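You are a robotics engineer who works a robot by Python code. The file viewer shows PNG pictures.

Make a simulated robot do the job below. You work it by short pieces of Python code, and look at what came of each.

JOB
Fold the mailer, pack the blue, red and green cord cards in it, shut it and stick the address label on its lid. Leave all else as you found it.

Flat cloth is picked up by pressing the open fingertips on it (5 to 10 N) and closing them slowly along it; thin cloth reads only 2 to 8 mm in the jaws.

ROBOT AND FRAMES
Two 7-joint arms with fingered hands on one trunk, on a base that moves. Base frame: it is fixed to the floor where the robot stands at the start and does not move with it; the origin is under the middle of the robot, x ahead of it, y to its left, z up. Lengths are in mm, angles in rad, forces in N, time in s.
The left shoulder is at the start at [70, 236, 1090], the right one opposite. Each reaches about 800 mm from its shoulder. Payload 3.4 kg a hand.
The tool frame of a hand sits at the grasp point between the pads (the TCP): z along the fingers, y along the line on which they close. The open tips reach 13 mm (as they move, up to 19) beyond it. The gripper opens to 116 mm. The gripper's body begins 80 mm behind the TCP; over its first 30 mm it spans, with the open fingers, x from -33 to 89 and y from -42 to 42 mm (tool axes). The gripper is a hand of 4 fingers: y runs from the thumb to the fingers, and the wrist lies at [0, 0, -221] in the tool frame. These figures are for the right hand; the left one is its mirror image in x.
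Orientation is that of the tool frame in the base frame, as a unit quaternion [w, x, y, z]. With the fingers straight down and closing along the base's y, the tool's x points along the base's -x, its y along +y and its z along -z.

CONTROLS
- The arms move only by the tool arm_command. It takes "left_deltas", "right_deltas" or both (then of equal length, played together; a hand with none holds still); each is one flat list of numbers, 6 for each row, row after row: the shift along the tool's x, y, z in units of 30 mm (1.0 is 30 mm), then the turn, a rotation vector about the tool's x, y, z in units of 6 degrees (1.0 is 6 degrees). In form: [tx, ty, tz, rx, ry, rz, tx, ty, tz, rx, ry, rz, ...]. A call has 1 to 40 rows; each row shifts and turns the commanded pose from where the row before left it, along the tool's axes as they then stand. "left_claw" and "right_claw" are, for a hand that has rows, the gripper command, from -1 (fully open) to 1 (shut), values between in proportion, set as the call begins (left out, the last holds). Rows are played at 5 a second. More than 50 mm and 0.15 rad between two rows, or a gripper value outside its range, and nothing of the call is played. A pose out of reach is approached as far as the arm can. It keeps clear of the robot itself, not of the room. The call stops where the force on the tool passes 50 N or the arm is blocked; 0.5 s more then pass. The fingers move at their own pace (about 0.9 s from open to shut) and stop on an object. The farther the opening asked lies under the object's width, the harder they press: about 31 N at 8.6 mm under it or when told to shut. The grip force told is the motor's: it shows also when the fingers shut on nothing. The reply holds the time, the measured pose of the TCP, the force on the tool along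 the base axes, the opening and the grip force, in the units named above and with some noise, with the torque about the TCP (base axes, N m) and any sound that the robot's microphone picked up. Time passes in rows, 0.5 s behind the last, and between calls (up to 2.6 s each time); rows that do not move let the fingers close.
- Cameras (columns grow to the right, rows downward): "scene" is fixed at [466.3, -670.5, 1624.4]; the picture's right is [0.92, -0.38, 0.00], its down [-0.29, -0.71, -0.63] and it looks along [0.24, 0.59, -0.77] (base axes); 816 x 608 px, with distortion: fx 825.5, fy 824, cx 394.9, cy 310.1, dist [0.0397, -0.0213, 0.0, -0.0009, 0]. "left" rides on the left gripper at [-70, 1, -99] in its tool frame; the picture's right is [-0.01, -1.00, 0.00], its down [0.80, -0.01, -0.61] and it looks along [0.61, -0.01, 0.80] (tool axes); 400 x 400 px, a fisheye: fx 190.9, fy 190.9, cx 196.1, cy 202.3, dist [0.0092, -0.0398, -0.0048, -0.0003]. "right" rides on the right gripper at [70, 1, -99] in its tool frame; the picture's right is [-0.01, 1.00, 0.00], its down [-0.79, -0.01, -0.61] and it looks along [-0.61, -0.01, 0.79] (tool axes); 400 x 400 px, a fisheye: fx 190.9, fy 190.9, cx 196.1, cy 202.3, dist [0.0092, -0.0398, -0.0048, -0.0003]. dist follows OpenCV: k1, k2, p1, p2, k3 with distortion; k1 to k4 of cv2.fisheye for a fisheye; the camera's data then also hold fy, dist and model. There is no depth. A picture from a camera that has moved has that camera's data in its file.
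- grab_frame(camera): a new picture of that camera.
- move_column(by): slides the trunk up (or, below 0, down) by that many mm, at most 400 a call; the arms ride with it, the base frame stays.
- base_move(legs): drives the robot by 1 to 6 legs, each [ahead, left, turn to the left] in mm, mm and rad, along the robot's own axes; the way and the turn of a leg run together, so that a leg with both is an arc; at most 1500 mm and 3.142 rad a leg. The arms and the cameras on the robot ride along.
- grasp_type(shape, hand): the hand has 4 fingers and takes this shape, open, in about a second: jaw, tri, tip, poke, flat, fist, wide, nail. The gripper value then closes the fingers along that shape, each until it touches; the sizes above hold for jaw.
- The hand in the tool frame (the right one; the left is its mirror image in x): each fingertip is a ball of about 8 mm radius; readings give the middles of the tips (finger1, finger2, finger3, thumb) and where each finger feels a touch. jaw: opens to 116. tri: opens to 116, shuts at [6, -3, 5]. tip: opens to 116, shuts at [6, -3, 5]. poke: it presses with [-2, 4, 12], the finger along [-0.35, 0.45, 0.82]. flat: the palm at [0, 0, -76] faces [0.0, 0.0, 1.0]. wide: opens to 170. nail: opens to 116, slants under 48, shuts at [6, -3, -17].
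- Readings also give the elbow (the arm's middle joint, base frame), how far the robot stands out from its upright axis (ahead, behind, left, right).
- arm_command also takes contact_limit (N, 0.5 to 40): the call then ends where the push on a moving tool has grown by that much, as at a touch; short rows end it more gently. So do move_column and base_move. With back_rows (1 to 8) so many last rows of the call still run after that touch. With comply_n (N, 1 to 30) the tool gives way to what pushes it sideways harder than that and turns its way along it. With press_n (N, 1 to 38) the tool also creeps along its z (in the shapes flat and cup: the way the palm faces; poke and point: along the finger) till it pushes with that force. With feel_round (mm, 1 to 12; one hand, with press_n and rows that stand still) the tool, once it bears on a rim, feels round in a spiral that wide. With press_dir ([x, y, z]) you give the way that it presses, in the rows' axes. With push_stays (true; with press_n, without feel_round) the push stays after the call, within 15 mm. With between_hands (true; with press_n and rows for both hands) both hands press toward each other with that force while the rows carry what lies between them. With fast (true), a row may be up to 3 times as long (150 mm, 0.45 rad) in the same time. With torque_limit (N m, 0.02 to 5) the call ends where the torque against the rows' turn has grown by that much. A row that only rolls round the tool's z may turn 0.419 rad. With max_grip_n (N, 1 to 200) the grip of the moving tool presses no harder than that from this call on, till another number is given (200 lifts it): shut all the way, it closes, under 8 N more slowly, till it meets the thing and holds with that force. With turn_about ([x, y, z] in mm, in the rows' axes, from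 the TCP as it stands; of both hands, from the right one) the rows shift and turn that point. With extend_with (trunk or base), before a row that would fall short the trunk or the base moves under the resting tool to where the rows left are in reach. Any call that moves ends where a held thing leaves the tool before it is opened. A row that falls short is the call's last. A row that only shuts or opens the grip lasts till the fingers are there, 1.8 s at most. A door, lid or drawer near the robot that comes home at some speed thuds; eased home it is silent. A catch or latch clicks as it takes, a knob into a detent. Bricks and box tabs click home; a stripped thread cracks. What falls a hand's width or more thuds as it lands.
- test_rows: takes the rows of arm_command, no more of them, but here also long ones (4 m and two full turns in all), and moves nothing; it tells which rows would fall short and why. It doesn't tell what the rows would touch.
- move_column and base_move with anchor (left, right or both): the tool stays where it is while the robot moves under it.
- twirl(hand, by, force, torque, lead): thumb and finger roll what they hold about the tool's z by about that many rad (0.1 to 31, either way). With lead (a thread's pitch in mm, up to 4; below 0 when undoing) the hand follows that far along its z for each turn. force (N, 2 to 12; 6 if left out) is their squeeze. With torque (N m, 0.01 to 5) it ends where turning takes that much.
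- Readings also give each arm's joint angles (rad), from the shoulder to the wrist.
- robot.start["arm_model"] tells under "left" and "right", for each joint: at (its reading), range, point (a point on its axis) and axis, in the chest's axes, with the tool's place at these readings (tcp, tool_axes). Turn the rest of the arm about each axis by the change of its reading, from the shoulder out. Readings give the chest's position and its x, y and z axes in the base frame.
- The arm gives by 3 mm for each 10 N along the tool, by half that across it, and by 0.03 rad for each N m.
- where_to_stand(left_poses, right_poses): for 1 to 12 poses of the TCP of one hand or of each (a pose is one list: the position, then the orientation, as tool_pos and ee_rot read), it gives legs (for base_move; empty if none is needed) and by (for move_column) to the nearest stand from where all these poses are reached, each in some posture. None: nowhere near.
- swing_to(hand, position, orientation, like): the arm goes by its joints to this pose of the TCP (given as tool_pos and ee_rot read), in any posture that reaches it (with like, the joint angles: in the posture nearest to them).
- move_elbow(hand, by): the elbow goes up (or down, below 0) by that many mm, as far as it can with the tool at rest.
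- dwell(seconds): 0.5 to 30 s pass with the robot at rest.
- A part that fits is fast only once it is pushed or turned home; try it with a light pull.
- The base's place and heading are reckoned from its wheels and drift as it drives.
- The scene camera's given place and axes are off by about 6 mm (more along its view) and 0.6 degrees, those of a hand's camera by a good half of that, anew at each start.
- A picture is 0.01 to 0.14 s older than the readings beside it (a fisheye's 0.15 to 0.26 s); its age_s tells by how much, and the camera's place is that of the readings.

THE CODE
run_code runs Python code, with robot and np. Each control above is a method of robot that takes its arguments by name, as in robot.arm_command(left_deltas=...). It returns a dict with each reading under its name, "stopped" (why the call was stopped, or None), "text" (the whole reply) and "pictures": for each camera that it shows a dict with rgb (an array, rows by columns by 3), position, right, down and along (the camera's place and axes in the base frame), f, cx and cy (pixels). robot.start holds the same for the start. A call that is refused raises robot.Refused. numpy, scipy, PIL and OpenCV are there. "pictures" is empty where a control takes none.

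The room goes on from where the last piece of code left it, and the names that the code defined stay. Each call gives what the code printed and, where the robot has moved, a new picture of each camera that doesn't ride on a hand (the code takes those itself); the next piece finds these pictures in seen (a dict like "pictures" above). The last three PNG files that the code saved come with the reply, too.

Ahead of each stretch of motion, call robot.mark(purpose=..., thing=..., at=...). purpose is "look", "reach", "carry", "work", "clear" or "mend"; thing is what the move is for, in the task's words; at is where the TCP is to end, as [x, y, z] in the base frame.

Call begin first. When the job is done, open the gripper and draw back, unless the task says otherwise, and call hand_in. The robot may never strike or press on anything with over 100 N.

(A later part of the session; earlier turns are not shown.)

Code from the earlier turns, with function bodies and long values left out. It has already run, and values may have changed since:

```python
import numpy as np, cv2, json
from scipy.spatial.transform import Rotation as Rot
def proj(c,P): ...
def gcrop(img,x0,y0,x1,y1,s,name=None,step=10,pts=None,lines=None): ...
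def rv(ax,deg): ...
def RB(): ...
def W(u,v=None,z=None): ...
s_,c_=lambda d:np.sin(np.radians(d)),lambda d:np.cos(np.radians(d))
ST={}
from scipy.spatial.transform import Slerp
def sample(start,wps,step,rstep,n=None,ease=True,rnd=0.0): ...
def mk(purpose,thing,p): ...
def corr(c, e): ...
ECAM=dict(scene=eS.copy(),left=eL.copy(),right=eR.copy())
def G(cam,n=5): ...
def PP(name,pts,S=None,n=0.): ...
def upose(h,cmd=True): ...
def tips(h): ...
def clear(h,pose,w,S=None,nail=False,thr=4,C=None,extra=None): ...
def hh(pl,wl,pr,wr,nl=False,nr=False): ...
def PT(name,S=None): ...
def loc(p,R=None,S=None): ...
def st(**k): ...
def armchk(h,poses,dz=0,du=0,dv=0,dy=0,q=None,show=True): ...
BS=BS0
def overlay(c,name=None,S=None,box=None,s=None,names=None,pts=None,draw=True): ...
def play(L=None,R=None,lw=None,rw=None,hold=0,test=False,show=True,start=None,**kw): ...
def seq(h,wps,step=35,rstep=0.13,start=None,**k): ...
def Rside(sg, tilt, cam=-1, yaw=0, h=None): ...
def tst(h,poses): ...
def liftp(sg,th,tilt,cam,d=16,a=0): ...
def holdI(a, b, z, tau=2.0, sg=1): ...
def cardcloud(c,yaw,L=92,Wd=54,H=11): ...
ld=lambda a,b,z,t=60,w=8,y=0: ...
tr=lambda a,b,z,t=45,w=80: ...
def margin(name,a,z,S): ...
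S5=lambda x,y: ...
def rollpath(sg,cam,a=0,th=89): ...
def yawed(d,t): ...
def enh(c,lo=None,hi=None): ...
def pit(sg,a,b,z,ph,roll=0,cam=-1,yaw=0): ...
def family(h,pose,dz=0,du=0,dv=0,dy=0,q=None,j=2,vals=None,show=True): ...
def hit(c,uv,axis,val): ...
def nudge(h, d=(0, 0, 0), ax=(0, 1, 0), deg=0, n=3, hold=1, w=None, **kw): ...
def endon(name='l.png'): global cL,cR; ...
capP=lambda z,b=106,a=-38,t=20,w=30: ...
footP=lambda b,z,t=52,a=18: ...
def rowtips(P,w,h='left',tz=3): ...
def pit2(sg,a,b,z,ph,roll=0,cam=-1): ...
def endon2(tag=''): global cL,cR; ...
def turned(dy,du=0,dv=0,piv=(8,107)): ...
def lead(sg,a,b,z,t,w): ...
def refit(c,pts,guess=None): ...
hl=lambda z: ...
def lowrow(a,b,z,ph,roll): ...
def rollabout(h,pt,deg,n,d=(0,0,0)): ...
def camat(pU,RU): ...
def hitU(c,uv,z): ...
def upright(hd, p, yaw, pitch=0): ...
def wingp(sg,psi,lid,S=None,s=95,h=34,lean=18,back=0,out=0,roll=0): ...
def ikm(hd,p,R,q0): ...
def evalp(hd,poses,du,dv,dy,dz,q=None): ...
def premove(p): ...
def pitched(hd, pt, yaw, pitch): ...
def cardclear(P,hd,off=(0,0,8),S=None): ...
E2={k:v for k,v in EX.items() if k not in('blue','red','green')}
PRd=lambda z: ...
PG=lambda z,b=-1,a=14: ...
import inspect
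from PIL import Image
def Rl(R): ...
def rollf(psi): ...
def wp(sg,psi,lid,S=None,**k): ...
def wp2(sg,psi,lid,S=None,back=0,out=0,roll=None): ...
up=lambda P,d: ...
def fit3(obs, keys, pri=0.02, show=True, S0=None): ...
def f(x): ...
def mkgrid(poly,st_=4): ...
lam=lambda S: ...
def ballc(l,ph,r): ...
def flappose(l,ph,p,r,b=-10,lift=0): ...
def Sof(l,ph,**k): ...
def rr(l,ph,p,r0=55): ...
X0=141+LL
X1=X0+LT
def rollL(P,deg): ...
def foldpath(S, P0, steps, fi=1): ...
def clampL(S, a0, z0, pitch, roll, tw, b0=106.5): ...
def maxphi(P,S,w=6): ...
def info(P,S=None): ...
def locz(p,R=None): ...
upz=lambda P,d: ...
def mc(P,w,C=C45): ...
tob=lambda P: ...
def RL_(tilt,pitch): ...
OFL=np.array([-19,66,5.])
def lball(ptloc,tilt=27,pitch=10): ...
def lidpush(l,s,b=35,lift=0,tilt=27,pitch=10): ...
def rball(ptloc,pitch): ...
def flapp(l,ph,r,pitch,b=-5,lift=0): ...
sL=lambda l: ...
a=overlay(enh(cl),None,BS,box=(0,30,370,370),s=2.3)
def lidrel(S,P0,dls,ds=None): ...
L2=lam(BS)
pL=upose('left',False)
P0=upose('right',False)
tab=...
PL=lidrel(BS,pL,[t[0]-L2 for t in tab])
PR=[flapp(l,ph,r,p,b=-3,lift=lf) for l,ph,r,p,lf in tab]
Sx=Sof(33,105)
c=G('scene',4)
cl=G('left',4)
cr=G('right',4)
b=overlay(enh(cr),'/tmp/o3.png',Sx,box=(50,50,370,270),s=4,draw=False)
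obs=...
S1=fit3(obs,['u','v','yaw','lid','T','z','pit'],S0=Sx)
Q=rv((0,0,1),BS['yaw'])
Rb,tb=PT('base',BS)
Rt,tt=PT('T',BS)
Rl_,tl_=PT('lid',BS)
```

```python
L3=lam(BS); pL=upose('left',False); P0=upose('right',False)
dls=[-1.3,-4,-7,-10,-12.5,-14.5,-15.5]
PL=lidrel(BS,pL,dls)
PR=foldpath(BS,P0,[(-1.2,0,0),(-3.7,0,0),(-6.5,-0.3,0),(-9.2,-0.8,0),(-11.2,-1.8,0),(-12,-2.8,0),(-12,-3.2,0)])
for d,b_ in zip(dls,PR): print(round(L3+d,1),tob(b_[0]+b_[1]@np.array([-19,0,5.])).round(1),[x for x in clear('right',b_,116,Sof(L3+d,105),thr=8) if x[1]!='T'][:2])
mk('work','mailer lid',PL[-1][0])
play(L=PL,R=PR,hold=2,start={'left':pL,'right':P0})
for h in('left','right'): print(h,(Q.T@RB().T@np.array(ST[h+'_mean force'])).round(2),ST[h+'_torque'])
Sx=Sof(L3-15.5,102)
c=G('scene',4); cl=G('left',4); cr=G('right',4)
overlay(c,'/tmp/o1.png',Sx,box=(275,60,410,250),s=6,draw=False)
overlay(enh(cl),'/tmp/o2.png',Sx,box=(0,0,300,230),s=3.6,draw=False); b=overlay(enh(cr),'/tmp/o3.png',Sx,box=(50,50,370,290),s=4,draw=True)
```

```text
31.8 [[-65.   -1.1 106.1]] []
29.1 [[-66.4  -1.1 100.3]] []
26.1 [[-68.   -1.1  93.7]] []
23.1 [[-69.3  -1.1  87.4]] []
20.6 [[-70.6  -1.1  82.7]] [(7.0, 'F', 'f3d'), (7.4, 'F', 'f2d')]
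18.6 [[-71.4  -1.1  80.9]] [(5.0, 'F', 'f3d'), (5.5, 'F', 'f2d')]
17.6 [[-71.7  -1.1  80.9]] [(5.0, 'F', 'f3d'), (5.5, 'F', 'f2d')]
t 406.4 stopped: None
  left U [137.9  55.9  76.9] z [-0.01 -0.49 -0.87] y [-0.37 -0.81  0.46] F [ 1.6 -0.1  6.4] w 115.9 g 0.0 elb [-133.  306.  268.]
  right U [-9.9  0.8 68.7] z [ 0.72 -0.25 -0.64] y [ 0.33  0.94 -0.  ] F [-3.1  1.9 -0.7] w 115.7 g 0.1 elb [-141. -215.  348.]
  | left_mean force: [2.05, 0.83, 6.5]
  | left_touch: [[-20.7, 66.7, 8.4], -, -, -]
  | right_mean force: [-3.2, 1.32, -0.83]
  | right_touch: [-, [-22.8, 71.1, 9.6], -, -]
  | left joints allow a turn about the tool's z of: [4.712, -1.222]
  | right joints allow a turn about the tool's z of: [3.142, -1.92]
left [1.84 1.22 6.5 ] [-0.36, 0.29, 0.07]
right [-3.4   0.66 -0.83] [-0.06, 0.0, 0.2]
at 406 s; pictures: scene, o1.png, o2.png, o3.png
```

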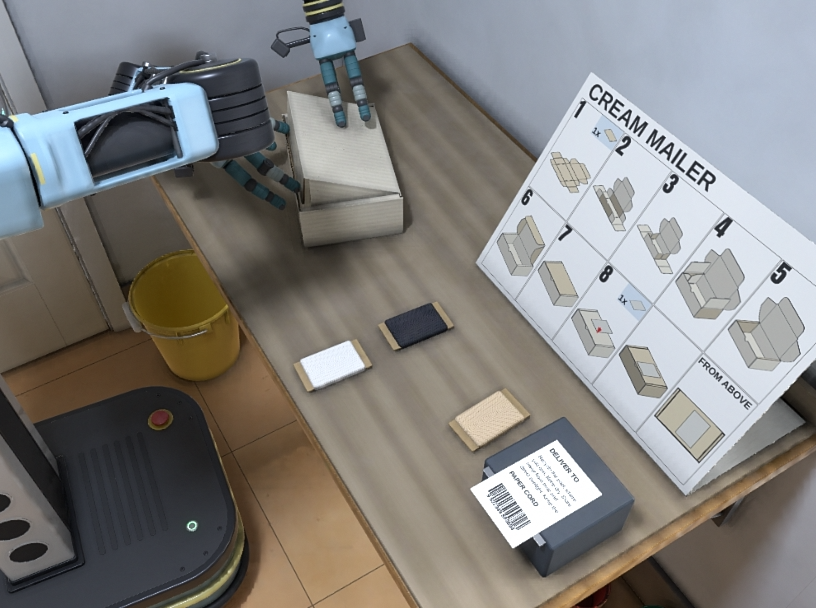

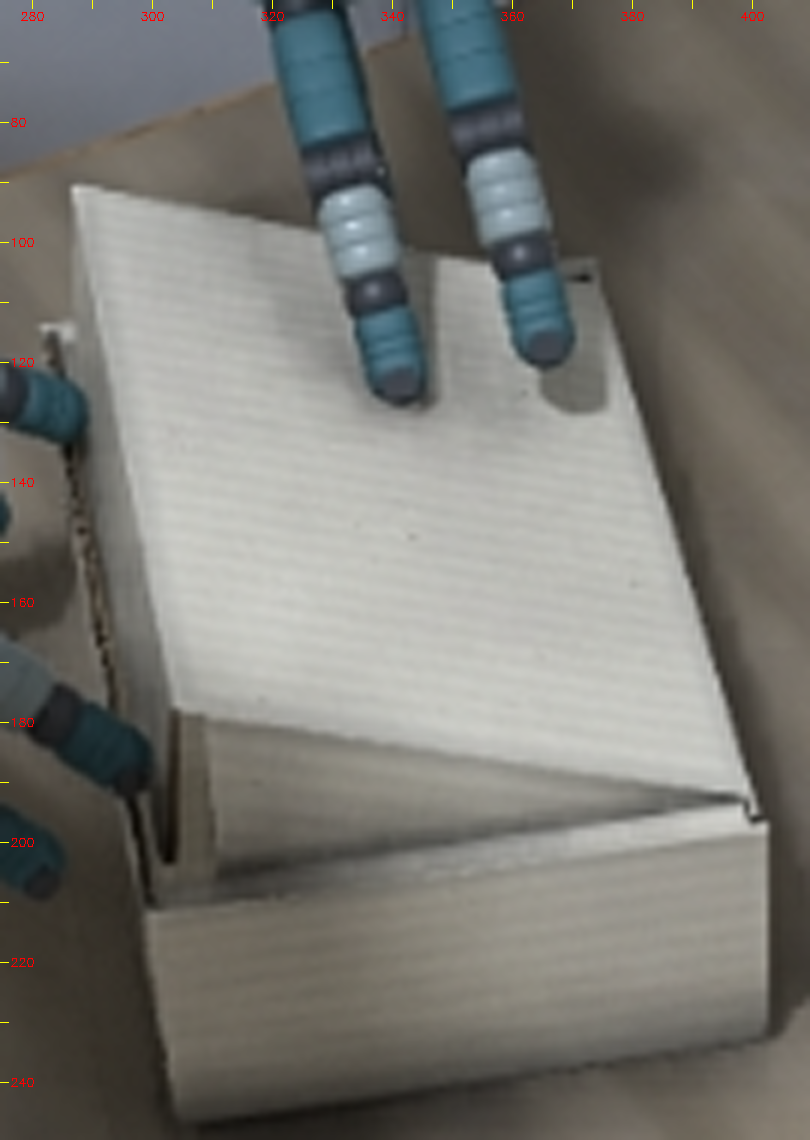

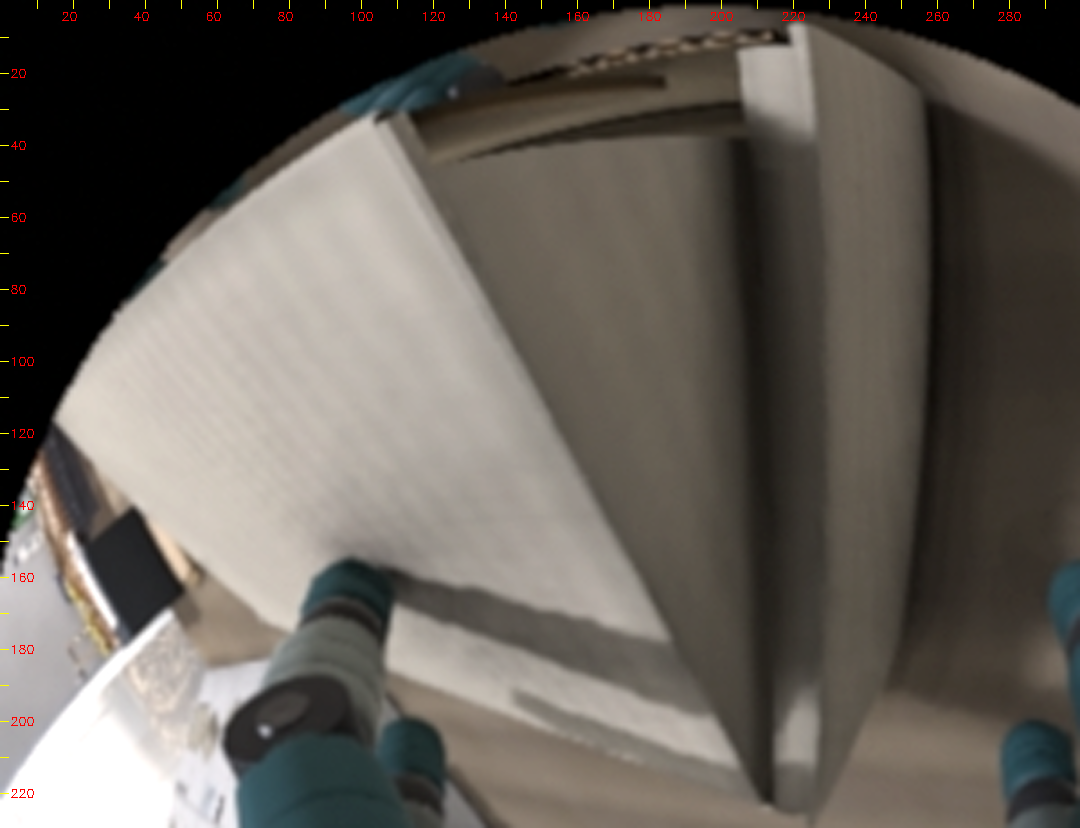

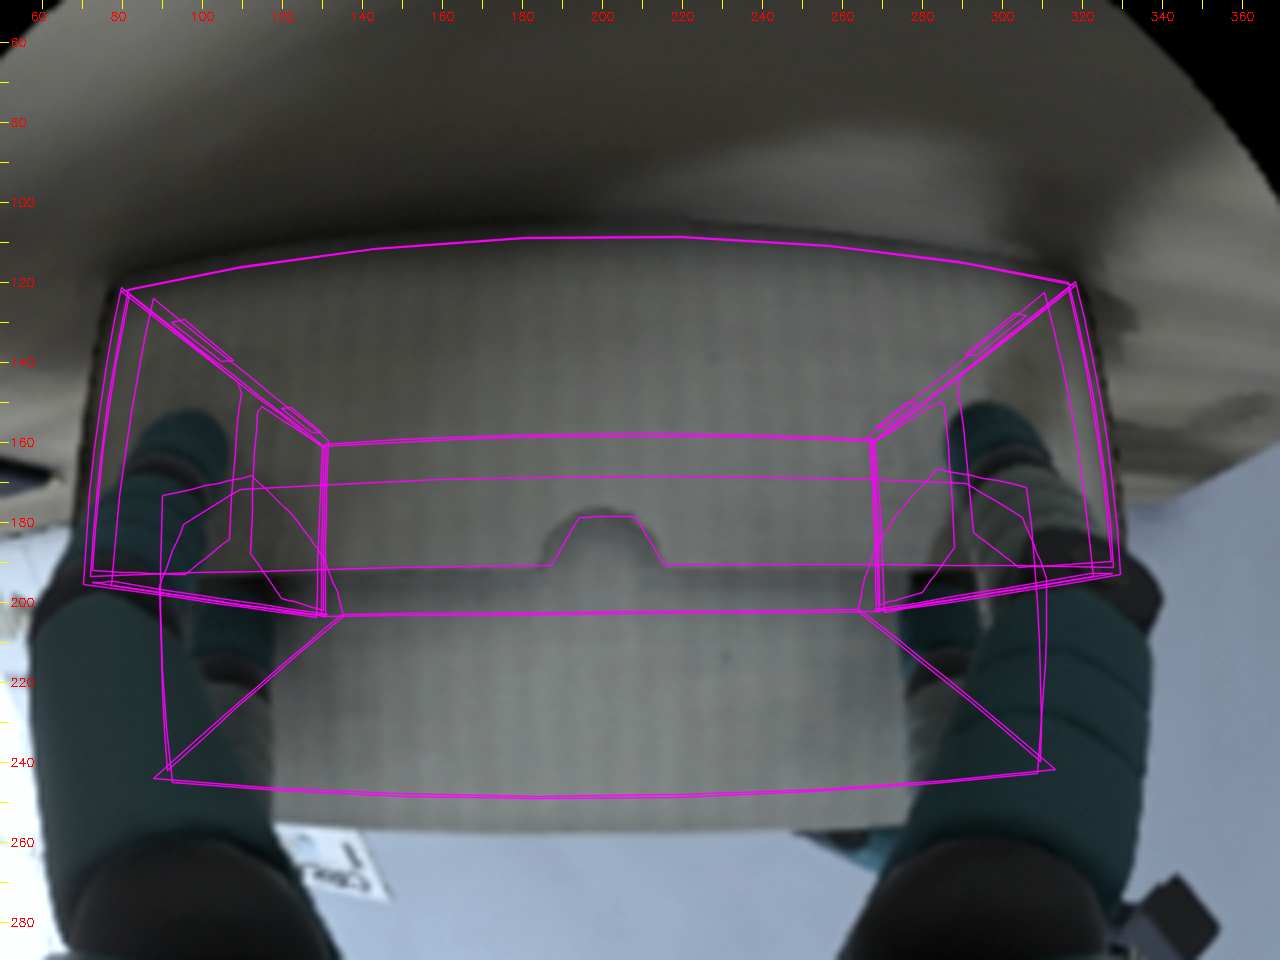

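```python
cs=G('scene',8)
gcrop(cs['rgb'],455,400,650,590,6,'/tmp/o1.png')
gcrop(cs['rgb'],555,270,760,480,5.5,'/tmp/o2.png')
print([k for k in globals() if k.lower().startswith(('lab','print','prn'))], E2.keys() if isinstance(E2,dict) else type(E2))
for k,v in E2.items(): print(k,v.min(0).round(),v.max(0).round())
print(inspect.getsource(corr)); print(ECAM)
```

```text
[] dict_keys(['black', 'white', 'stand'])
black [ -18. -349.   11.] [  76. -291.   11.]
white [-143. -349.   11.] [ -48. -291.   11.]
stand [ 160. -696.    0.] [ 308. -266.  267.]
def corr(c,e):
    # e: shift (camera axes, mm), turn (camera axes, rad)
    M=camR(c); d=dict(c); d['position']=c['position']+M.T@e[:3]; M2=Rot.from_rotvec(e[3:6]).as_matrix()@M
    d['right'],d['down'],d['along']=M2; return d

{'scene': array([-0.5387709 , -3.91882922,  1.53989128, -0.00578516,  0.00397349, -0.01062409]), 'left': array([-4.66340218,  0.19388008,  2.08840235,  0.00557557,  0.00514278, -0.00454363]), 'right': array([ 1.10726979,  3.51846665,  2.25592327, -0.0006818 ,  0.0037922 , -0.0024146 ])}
at 406 s; pictures: o1.png, o2.png
```

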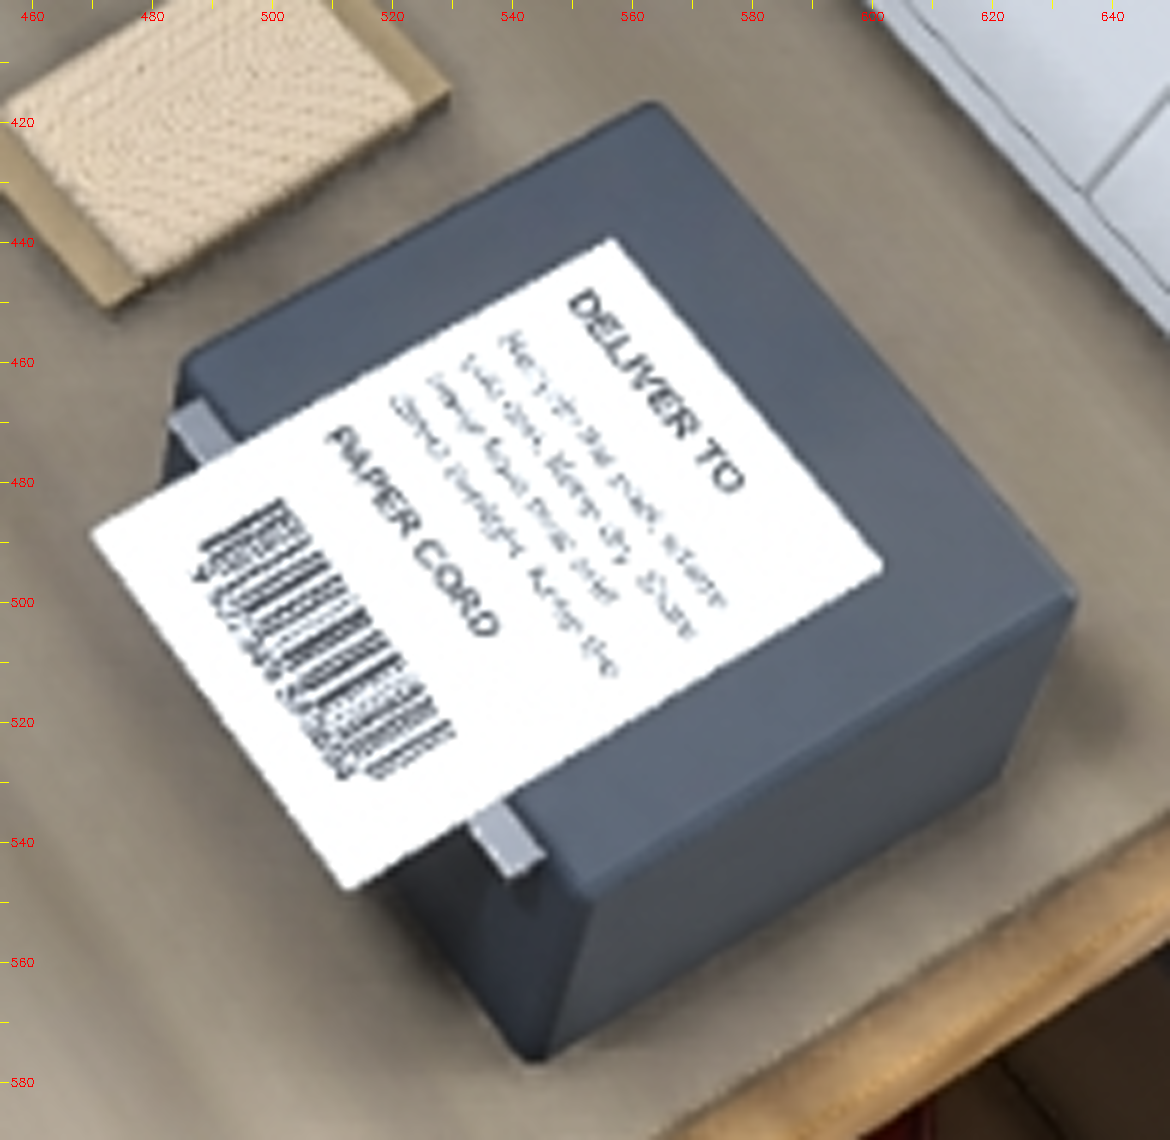

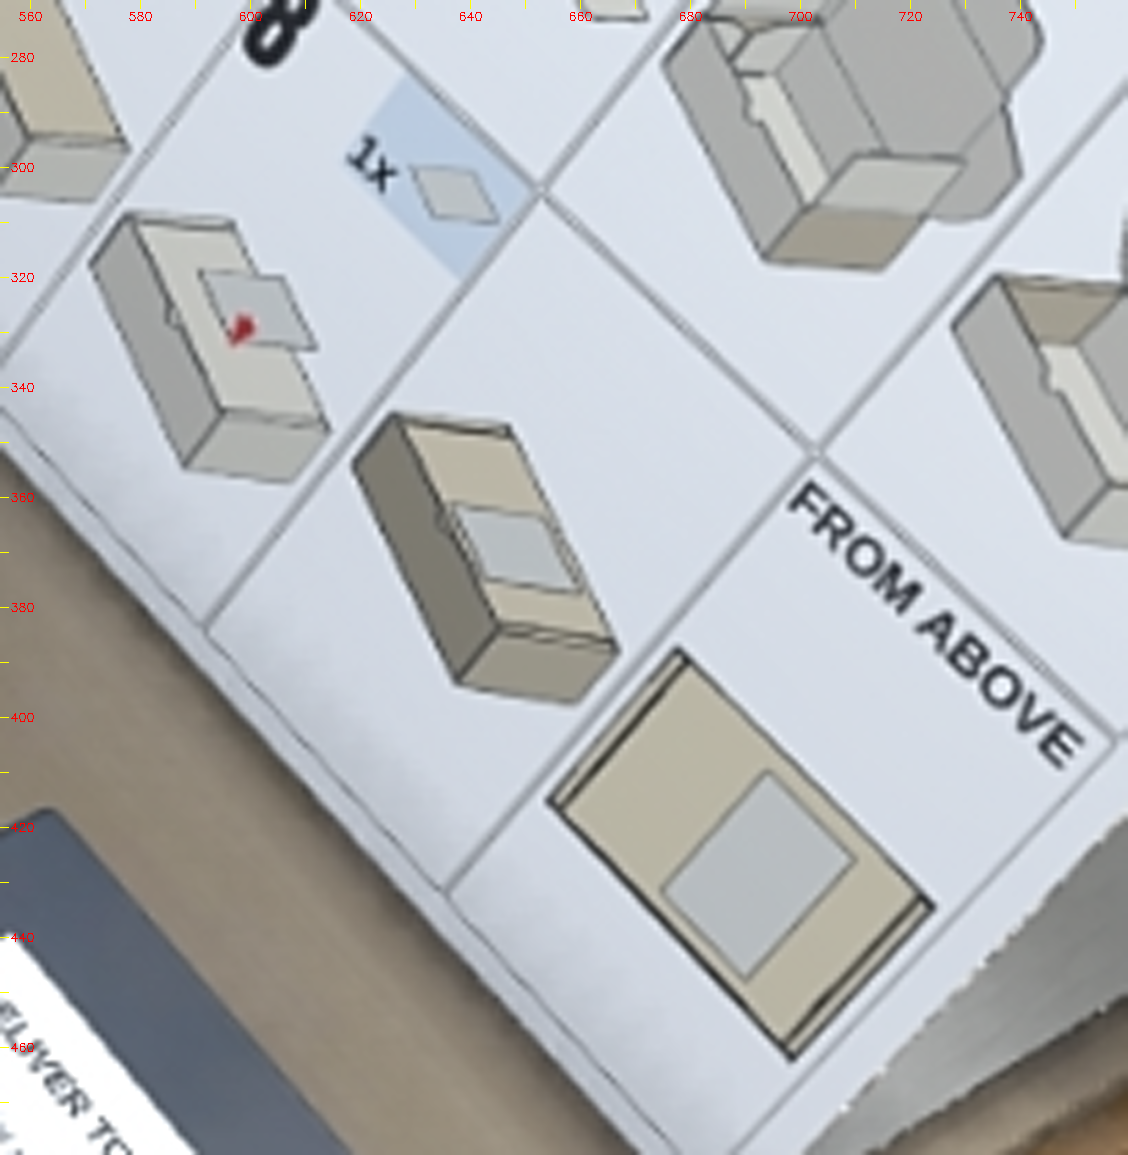

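```python
Hm=cv2.getPerspectiveTransform(np.float32([(678,387.5),(724.5,434.5),(698.5,462.5),(653.5,415.5)]),np.float32([(74,111.7),(74,-111.7),(-74,-111.7),(-74,111.7)]))
q=cv2.perspectiveTransform(np.float32([[(694,409.5),(709.8,425.7),(690,448),(674.5,431.5)]]),Hm)[0]; print(q.round(1),q.mean(0).round(1))
px=dict(nl=(469.6,488.5),nr=(512.3,548.2),fr=(602,494),fl=(556.6,439))
for z in(62,66,70,74):
    P={k:hitU(cs,v,z) for k,v in px.items()}; print(z,{k:v[:2].round(1).tolist() for k,v in P.items()},np.linalg.norm(P['nl']-P['nr']).round(1),np.linalg.norm(P['fl']-P['fr']).round(1),np.linalg.norm(P['nl']-P['fl']).round(1),np.linalg.norm(P['nr']-P['fr']).round(1))
for bot,top in(((543.5,577),(552.5,549)),((621,529),(634,499))):
    B=hitU(cs,bot,-0.5); zz=np.arange(40,90,0.5); d=[np.linalg.norm(hitU(cs,top,z)[:2]-B[:2]) for z in zz]; print(B.round(1),zz[int(np.argmin(d))],round(min(d),1))
print('printer top',[hitU(cs,p,66)[:2].round().tolist() for p in((484,459.5),(552.5,549),(634,499),(564,416))])
print('bar',[hitU(cs,p,65)[:2].round().tolist() for p in((482.5,469.5),(488,466),(539.5,546),(545.5,542))])
print('beige',[hitU(cs,p,3)[:2].round().tolist() for p in((449,424),(473,451),(530,415),(505,389))])
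```

```text
[[ 58.1  20.1]
 [ 57.6 -56.1]
 [-58.6 -57.6]
 [-57.6  19.6]] [ -0.1 -18.5]
62 {'nl': [-60.8, -576.4], 'nr': [-60.7, -653.7], 'fr': [55.9, -652.9], 'fl': [55.9, -575.3]} 77.3 77.7 116.8 116.6
66 {'nl': [-62.2, -578.1], 'nr': [-62.1, -654.9], 'fr': [53.9, -654.2], 'fl': [54.0, -576.9]} 76.9 77.3 116.2 116.0
70 {'nl': [-63.6, -579.7], 'nr': [-63.5, -656.2], 'fr': [52.0, -655.4], 'fl': [52.1, -578.5]} 76.5 76.9 115.6 115.5
74 {'nl': [-64.9, -581.3], 'nr': [-64.8, -657.4], 'fr': [50.1, -656.6], 'fl': [50.1, -580.1]} 76.1 76.5 115.0 114.9
[ -29.7 -677.5   -0.5] 71.0 0.1
[  76.9 -677.3   -0.5] 70.5 0.6
printer top [[-29.0, -557.0], [-28.0, -676.0], [79.0, -676.0], [80.0, -557.0]]
bar [[-37.0, -566.0], [-30.0, -566.0], [-37.0, -667.0], [-29.0, -666.0]]
beige [[-14.0, -468.0], [-10.0, -514.0], [78.0, -508.0], [74.0, -461.0]]
at 406 s; pictures: none, as the robot has not moved
```

```python
def hz(yaw,down,side):
    # right hand, jaw upright, fingers along yaw and 'down' degrees below level; camera on side (+1 left, -1 right)
    z=np.array([c_(down),0,-s_(down)]); x=np.array([0,side,0.]); return rv((0,0,1),yaw)@np.c_[x,np.cross(z,x),z]
def hpose(mid,yaw,down,side,back=0):
    R=hz(yaw,down,side); return np.array(mid,float)-R[:,2]*(5+back),R
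LABP=np.array([-57,-618.3,71.5])
E2['printer']=np.array([(u,v,z) for u in np.arange(-30,81,6.) for v in np.arange(-677,-556,6.) for z in((70.5,) if u>-29 else np.arange(0,71,5.))]+[(-38.5,v,69.) for v in np.arange(-667,-565,4.)])
E2['beige']=np.array([(u,v,11.) for u in np.arange(-14,79,6.) for v in np.arange(-514,-460,6.)])
for side in(1,-1):
    ps=[('mid',hpose((0,-300,140),-5,35,side)),('pre',hpose(LABP,0,22,side,55)),('pick',hpose(LABP,0,22,side)),('lift',hpose(LABP+[-25,0,50],0,22,side)),('mid',hpose((-10,-300,150),-8,28,side)),('place',hpose(loc((-51,-18.5,92))[0],BS['yaw'],25,side)),('place35',hpose(loc((-51,-18.5,88))[0],BS['yaw'],35,side))]
    print(side,evalp('right',ps,0,0,0,0)); print(tst('right',[p for _,p in ps])); armchk('right',[p for _,p in ps])
```

```text
1 mid:0.10(j4) | pre:0.44(j3) | pick:0.45(j3) | lift:0.65(j3) | mid:0.05(j4) | place:0.22(j6) | place35:0.35(j2)
every row is in reach
  e 0.0 [ 1.42  1.31 -1.96  2.42  0.1  -1.05  1.61] elb [-346. -520.  375.] wr [-185. -284.  270.]
  e 35.4 [ 0.84  1.84 -1.81  1.82 -1.57 -0.57  3.  ] elb [-479. -518.  426.] wr [-311. -572.  177.]
  e 31.1 [ 1.26  1.7  -2.12  1.68 -1.57 -0.46  3.  ] elb [-455. -524.  389.] wr [-262. -577.  159.]
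  e 33.7 [ 1.02  1.88 -1.82  1.86 -1.57 -0.4   3.  ] elb [-491. -514.  423.] wr [-285. -573.  207.]
  e 0.0 [ 1.23  1.32 -1.85  2.47 -0.14 -1.17  1.71] elb [-352. -520.  361.] wr [-208. -272.  256.]
  e 0.0 [ 0.94  0.03 -1.73  1.66 -0.15 -1.85  1.82] elb [-188. -259.  234.] wr [-173.   42.  188.]
  e 0.0 [ 0.94  0.06 -1.62  1.7  -0.   -1.82  1.75] elb [-187. -267.  236.] wr [-155.   35.  218.]
-1 mid:0.10(j4) | pre:0.34(j3) | pick:0.29(j7) | lift:0.45(j7) | mid:0.05(j4) | place:0.21(j6) | place35:0.35(j2)
every row is in reach
  e 0.0 [ 2.    1.15 -2.57  2.42  0.08 -1.03 -1.28] elb [-313. -509.  430.] wr [-185. -284.  270.]
  e 0.0 [ 1.99  2.13 -2.45  1.64 -0.11  0.41 -1.92] elb [-545. -481.  327.] wr [-318. -618.  177.]
  e 0.0 [ 1.78  1.73 -2.57  1.51  0.89  0.48 -2.63] elb [-461. -522.  371.] wr [-267. -618.  156.]
  e 0.0 [ 1.48  1.91 -2.13  1.68  0.59  0.4  -2.37] elb [-509. -509.  391.] wr [-292. -618.  206.]
  e 0.0 [ 1.31  1.31 -1.94  2.47 -0.13 -1.17 -1.41] elb [-349. -520.  365.] wr [-208. -272.  256.]
  e 0.0 [ 0.98  0.02 -1.77  1.66 -0.11 -1.86 -1.28] elb [-182. -258.  242.] wr [-173.   42.  188.]
  e 0.0 [ 0.98  0.06 -1.65  1.7   0.04 -1.82 -1.35] elb [-182. -267.  244.] wr [-155.   35.  218.]
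at 406 s; pictures: scene
```

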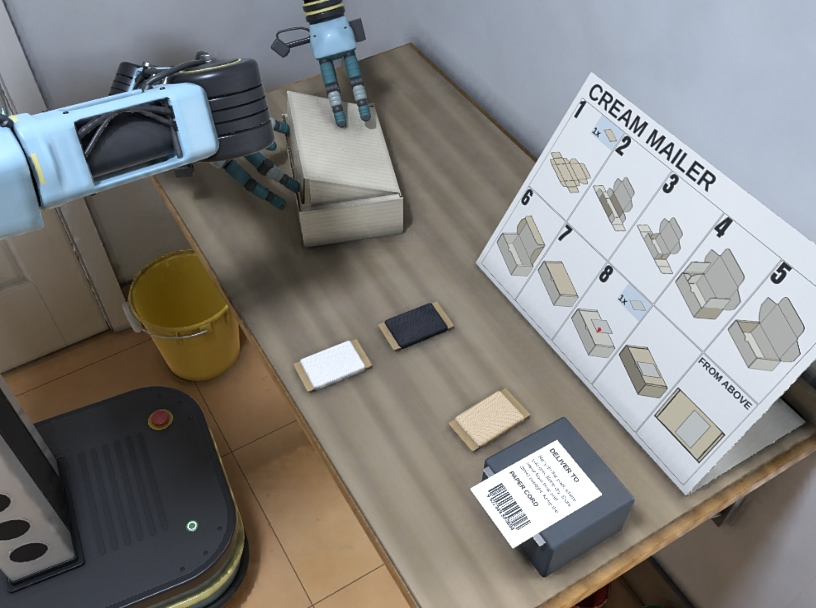

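```python
BS.update(lid=180-BS['B']-20.5,T=100,pit=0)
pL=upose('left',False); P0=upose('right',False)
C0=pL[0]+pL[1]@OFL; print(tob(C0).round(1))
dls=[-1.5,-5,-9.5,-14,-18,-21,-23]
PLc=lidrel(BS,pL,dls); PL=[]
for i,P in enumerate(PLc):
    C=P[0]+P[1]@OFL; R=rv(Q[:,0],6*(i+1)/len(dls))@P[1]; PL.append((C-R@OFL,R))
print([tob(P[0]+P[1]@OFL).round(1).tolist() for P in PL],Rl(PL[-1][1])[:,2].round(2),(PL[-1][0]+PL[-1][1]@np.array([-19,-66,5.])).round())
PRE=hpose(LABP+[0,0,0],0,22,-1,50)
Rm=hz(-5,35,-1); sl=Slerp([0,1],Rot.from_matrix([P0[1],Rm]))
wr=[(P0[0]+Q@np.array([-26,-4,16.]),P0[1]),(np.array([-42,-70,135.]),sl(0.2).as_matrix()),(np.array([0,-190,150.]),sl(0.65).as_matrix()),(np.array([25,-320,145.]),Rm),(np.array([-20,-470,140.]),hz(-2,28,-1)),(np.array([-105,-575,125.]),hz(0,23,-1)),PRE]
PR=seq('right',wr,step=42,rstep=0.14,start=P0,rnd=0.7)
for i,P in enumerate(PR):
    w=max(40,116-26*(i+1)); S=Sof(max(20.5+(dls[i] if i<len(dls) else -21),0),95); print(P[0].round(),clear('right',P,w,S,thr=25,extra=E2)[:2])
print(len(PR),tst('right',PR),tst('left',PL)); q=armchk('right',PR[::2])
```

```text
[[10.4 36.7 97.5]]
[[[9.8, 36.7, 95.7]], [[8.7, 36.7, 91.5]], [[7.7, 36.7, 85.9]], [[7.1, 36.7, 80.4]], [[6.9, 36.7, 75.5]], [[7.0, 36.7, 71.8]], [[7.2, 36.7, 69.4]]] [ 0.15 -0.37 -0.92] [144. 119.  24.]
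[-26.   2.  79.] [(12.8, 'T', 'f2d'), (12.9, 'T', 'f3d')]
[-38. -17.  99.] [(20.6, 'T', 'f3d'), (20.6, 'lid', 'f3d')]
[-40. -46. 119.] []
[-39. -73. 133.] []
[-33. -95. 138.] []
[ -26. -116.  141.] []
[ -19. -137.  143.] []
[ -11. -158.  146.] []
[  -4. -179.  149.] []
[   3. -204.  149.] []
[   8. -233.  148.] []
[  14. -262.  147.] []
[  19. -291.  146.] []
[  21. -322.  145.] []
[  13. -359.  144.] []
[   1. -398.  142.] []
[ -10. -437.  141.] []
[ -26. -474.  139.] []
[ -50. -507.  135.] []
[ -75. -538.  130.] []
[ -98. -570.  123.] []
[-107. -602.  104.] []
[-108. -618.   92.] []
23 every row is in reach every row is in reach
  e 0.0 [ 1.45 -0.17 -2.05  1.71  0.69 -1.7   0.72] elb [-140. -212.  355.] wr [-186.   59.  221.]
  e 0.0 [ 1.62 -0.03 -2.07  2.    0.73 -1.74  0.58] elb [-133. -252.  398.] wr [-206.    8.  256.]
  e 0.0 [ 1.78  0.11 -2.16  2.18  0.72 -1.66  0.37] elb [-139. -290.  440.] wr [-204.  -45.  270.]
  e 0.0 [ 1.92  0.2  -2.3   2.27  0.65 -1.52  0.16] elb [-152. -317.  474.] wr [-194.  -93.  271.]
  e 0.0 [ 2.07  0.28 -2.47  2.33  0.55 -1.35 -0.05] elb [-170. -339.  507.] wr [-183. -143.  274.]
  e 0.0 [ 2.06  0.59 -2.57  2.37  0.31 -1.25 -0.48] elb [-206. -416.  490.] wr [-172. -204.  273.]
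  e 0.0 [ 2.03  0.99 -2.57  2.35  0.15 -1.05 -1.04] elb [-278. -490.  450.] wr [-162. -271.  272.]
  e 0.0 [ 2.03  1.4  -2.57  2.31  0.06 -0.79 -1.49] elb [-373. -526.  406.] wr [-172. -346.  265.]
  e 0.0 [ 1.89  1.78 -2.4   2.22  0.06 -0.45 -1.8 ] elb [-469. -520.  368.] wr [-203. -429.  250.]
  e 0.0 [ 1.75  1.98 -2.27  2.09  0.01 -0.11 -1.88] elb [-523. -501.  366.] wr [-248. -502.  233.]
  e 0.0 [ 1.77  2.12 -2.29  1.9  -0.02  0.22 -1.95] elb [-554. -483.  357.] wr [-301. -570.  210.]
  e 0.0 [ 1.96  2.09 -2.47  1.63  0.01  0.4  -2.02] elb [-538. -487.  334.] wr [-313. -618.  175.]
at 406 s; pictures: scene
```

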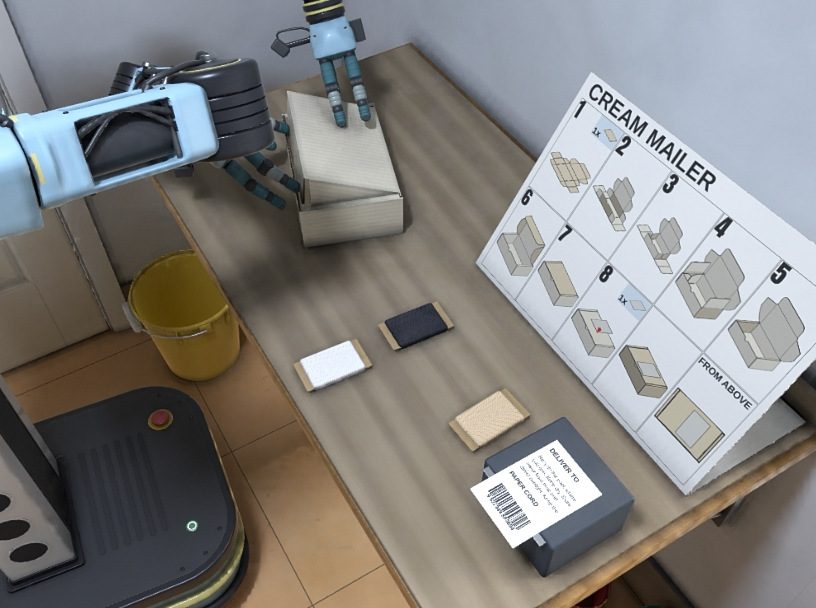

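```python
PR1,_=sample(P0,[wr[0],(np.array([-42,-60,130.]),sl(0.17).as_matrix())],30,0.14,n=7,rnd=0.4)
PR1[0]=(P0[0]+Q@np.array([-10,-1,5.]),P0[1])
PR1[1]=(P0[0]+Q@np.array([-22,-4,14.]),P0[1])
print([P[0].round() for P in PR1])
mk('work','mailer lid',PL[-1][0])
play(L=PL,R=PR1,hold=2,rw=40,start={'left':pL,'right':P0})
for h in('left','right'): print(h,(Q.T@RB().T@np.array(ST[h+'_mean force'])).round(2),ST[h+'_torque'])
Sx=Sof(0,90)
c=G('scene',4); cl=G('left',4); cr=G('right',4)
overlay(c,'/tmp/o1.png',Sx,box=(265,70,420,255),s=6,draw=False)
overlay(enh(cl),'/tmp/o2.png',Sx,box=(0,0,300,260),s=3.6,draw=False); b=overlay(enh(cr),'/tmp/o3.png',Sx,box=(0,0,400,300),s=3,draw=False)
print(tob(tips('left')).round(1).tolist())
```

```text
[array([-20.,   3.,  74.]), array([-32.,   4.,  83.]), array([-37.,  -7.,  93.]), array([-38., -22., 104.]), array([-40., -37., 114.]), array([-41., -52., 125.]), array([-42., -60., 130.])]
t 408.4 stopped: None
  left U [134.5  57.6  56.4] z [ 0.02 -0.4  -0.92] y [-0.38 -0.85  0.37] F [1.  1.4 9.8] w 115.9 g 0.1 elb [-132.  307.  265.]
  right U [-43.  -60.6 130.7] z [ 0.75 -0.25 -0.61] y [ 0.14  0.97 -0.21] F [-0.5  0.4  0.1] w 39.4 g 0.0 elb [-129. -265.  410.]
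  | left_mean force: [-0.06, 1.53, 8.39]
  | left_touch: [[-18.2, 64.0, 8.7], -, -, -]
  | right_mean force: [-0.33, -0.97, 0.07]
  | left joints allow a turn about the tool's z of: [4.712, -1.222]
  | right joints allow a turn about the tool's z of: [2.967, -2.618]
left [-0.36  1.49  8.39] [-0.54, 0.29, -0.05]
right [-0.13 -1.02  0.07] [-0.03, -0.01, 0.0]
[[5.3, 35.3, 72.2], [44.0, 33.1, 77.8], [54.7, 156.4, 28.4], [16.8, 157.5, 22.4]]
at 408 s; pictures: scene, o1.png, o2.png, o3.png
```

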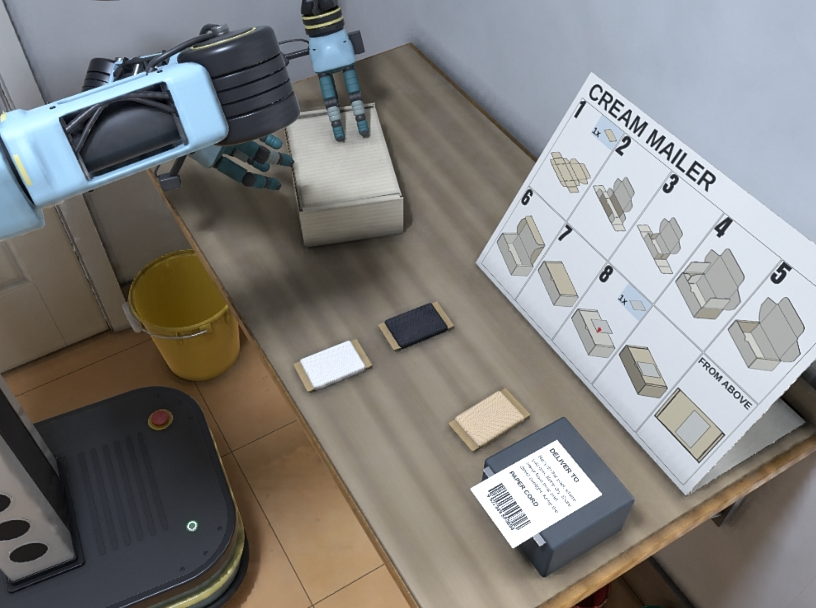

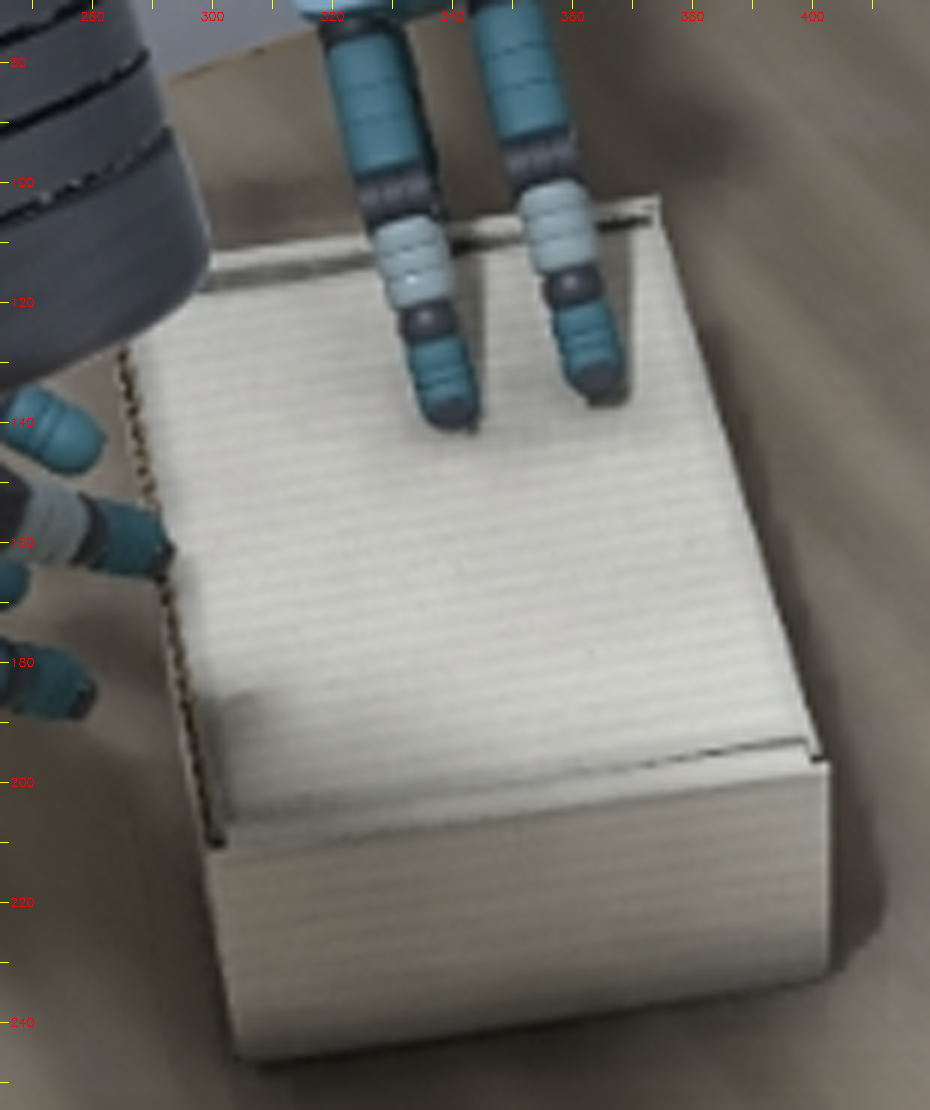

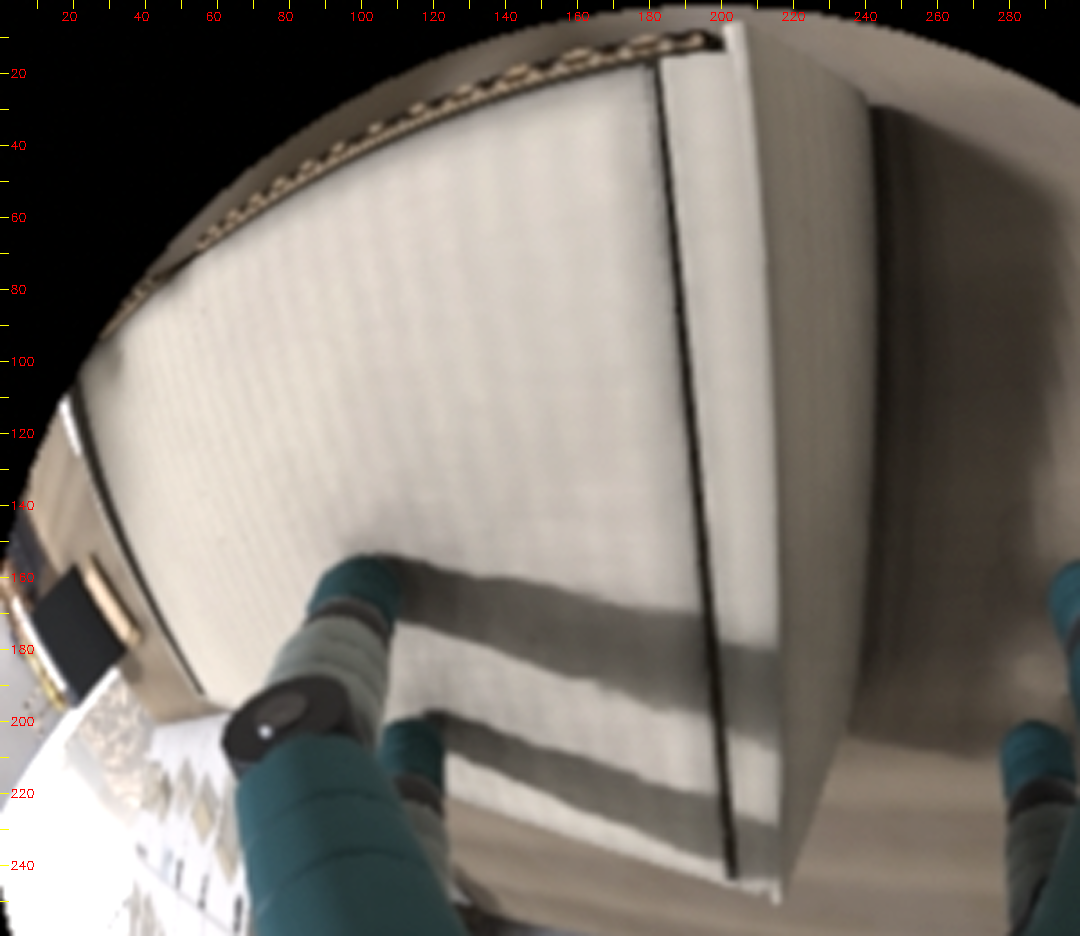

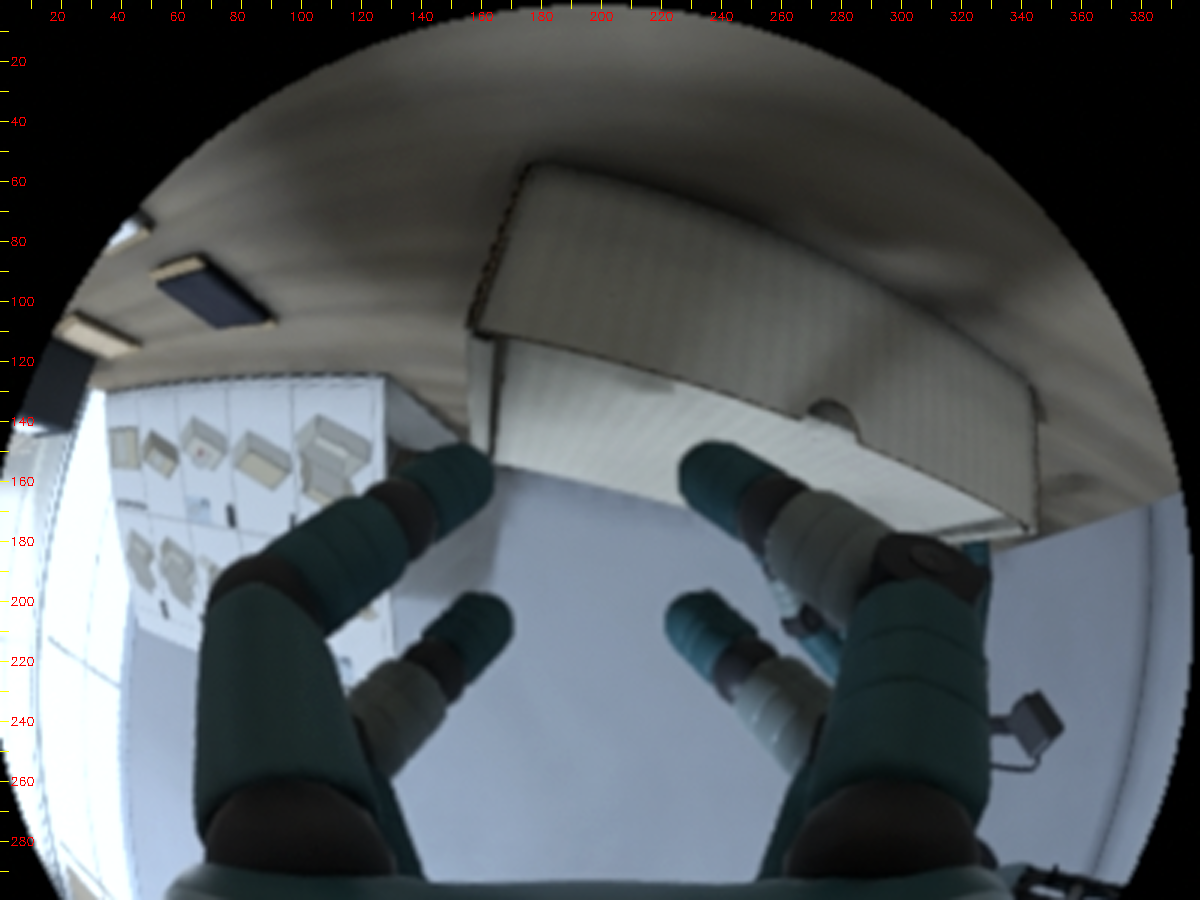

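```python
BS.update(lid=180-BS['B'],T=90)
def RU(yawrel): return Q@rv((0,0,1),yawrel)@Rside(1,0,-1)
RW=RU(-90); print(Rl(RW).round(2))
WAIT=(tb+Rb@np.array([40,-18.5,140.]),RW)
pL=upose('left'); sl=Slerp([0,1],Rot.from_matrix([pL[1],RW]))
wl=[(pL[0]+np.array([0,0,26.]),pL[1]),(tb+Rb@np.array([34,72,125.]),sl(0.25).as_matrix()),WAIT]
wr2=[(np.array([0,-190,150.]),Slerp([0,1],Rot.from_matrix([upose('right')[1],Rm]))(0.6).as_matrix())]+wr[3:]
PR=seq('right',wr2,step=42,rstep=0.14,rnd=0.7)
PL,need=sample(pL,wl,22,0.14,n=len(PR),rnd=0.5); print(len(PR),need)
for a_,b_ in zip(PL,PR): print(tob(a_[0]).round(),clear('left',a_,116,BS,thr=20,extra=E2)[:1],b_[0].round(),clear('right',b_,40,BS,thr=25,extra=E2)[:1],hh(a_,116,b_,40))
r=play(L=PL,R=PR,test=True)
```

```text
[[ 0. -1.  0.]
 [-1. -0.  0.]
 [ 0.  0. -1.]]
20 14
[[30. 97. 59.]] [(-0.7, 'lid', 'f1d')] [-40. -71. 132.] [] (117.1, 'f2d')
[[30. 97. 73.]] [(13.1, 'lid', 'f1d')] [-33. -91. 135.] [] (118.5, 'f2d')
[[31. 93. 85.]] [] [ -26. -112.  138.] [] (119.2, 'f2d')
[[32. 87. 96.]] [] [ -19. -132.  141.] [] (123.0, 'f2d')
[[ 33.  81. 107.]] [] [ -12. -153.  144.] [] (131.1, 'f2d')
[[ 33.  76. 118.]] [] [  -6. -173.  147.] [] (139.6, 'f2d')
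[[ 34.  69. 125.]] [] [   1. -197.  149.] [] (150.2, 'f2d')
[[ 35.  62. 127.]] [] [   7. -226.  149.] [] (169.1, 'f2d')
[[ 35.  55. 128.]] [] [  13. -257.  147.] [] (192.7, 'f2d')
[[ 36.  48. 129.]] [] [  19. -288.  146.] [] (219.1, 'f2d')
[[ 36.  41. 130.]] [] [  21. -320.  145.] [] (246.5, 'bbox')
[[ 37.  34. 131.]] [] [  14. -357.  144.] [] (279.6, 'bbox')
[[ 37.  27. 132.]] [] [   2. -397.  142.] [] (317.2, 'bbox')
[[ 37.  20. 134.]] [] [ -10. -436.  141.] [] (355.6, 'bbox')
[[ 38.  13. 135.]] [] [ -25. -473.  139.] [] (393.8, 'bbox')
[[ 38.   6. 136.]] [] [ -49. -506.  135.] [] (429.8, 'f3d')
[[ 39.  -1. 137.]] [] [ -75. -538.  130.] [] (459.7, 'f3d')
[[ 39.  -8. 138.]] [] [ -97. -570.  123.] [] (489.2, 'f3d')
[[ 40. -15. 139.]] [] [-107. -602.  105.] [] (517.5, 'f3d')
[[ 40. -19. 140.]] [] [-108. -618.   92.] [] (531.6, 'f3d')
20 rows: ['every row is in reach', 'left fingertips at the last pose, as now bent (base frame): [[726.0, 260.0, 897.0], [718.0, 223.0, 895.0], [849.0, 196.0, 896.0], [856.0, 234.0, 897.0]]', 'right fingertips at the last pose, as now bent (base frame): [[651.0, -377.0, 826.0], [646.0, -339.0, 827.0], [666.0, -336.0, 879.0], [672.0, -374.0, 878.0]]']
at 408 s; pictures: scene
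```

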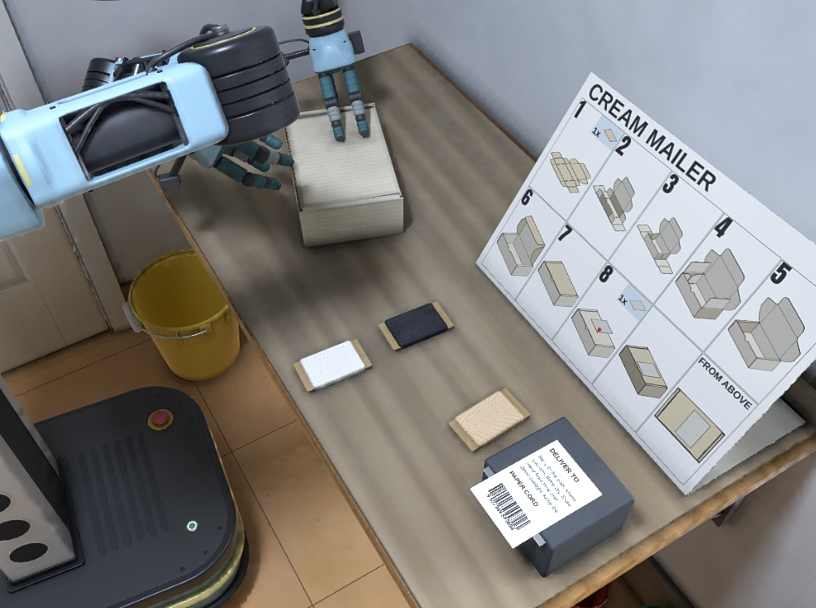

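```python
mk('reach','address label',PR[-1][0])
play(L=PL,R=PR,start={'left':pL})
c=G('scene',4); cl=G('left',4); cr=G('right',4)
overlay(c,'/tmp/o1.png',BS,box=(265,70,420,255),s=5,draw=False)
LAB=np.array([(-64,-580,71.5),(-64,-656.5,71.5),(51.5,-656,71.5),(51.5,-579.3,71.5),(-64,-580,71.5)])
Ls=[proj(cr,W(np.linspace(a,b,8))) for a,b in zip(LAB[:-1],LAB[1:])]
gcrop(enh(cr)['rgb'],60,40,340,300,4,'/tmp/o2.png',lines=Ls)
overlay(enh(cl),'/tmp/o3.png',BS,box=(0,0,400,330),s=2.8)
```

```text
t 413.7 stopped: None
  left U [105.2 -55.5 136.5] z [ 0.01  0.02 -1.  ] y [-0.94  0.33  0.  ] F [ 0.1 -0.   0.7] w 115.8 g 0.1 elb [-85. 184. 338.]
  right U [-108.1 -614.1   91.9] z [ 0.93 -0.   -0.38] y [-0.38  0.   -0.93] F [ 0.   0.1 -0.3] w 40.1 g 0.1 elb [-548. -484.  326.]
  | left joints allow a turn about the tool's z of: [3.665, -2.443]
  | right joints allow a turn about the tool's z of: [5.76, -1.745]
at 414 s; pictures: scene, o1.png, o2.png, o3.png
```

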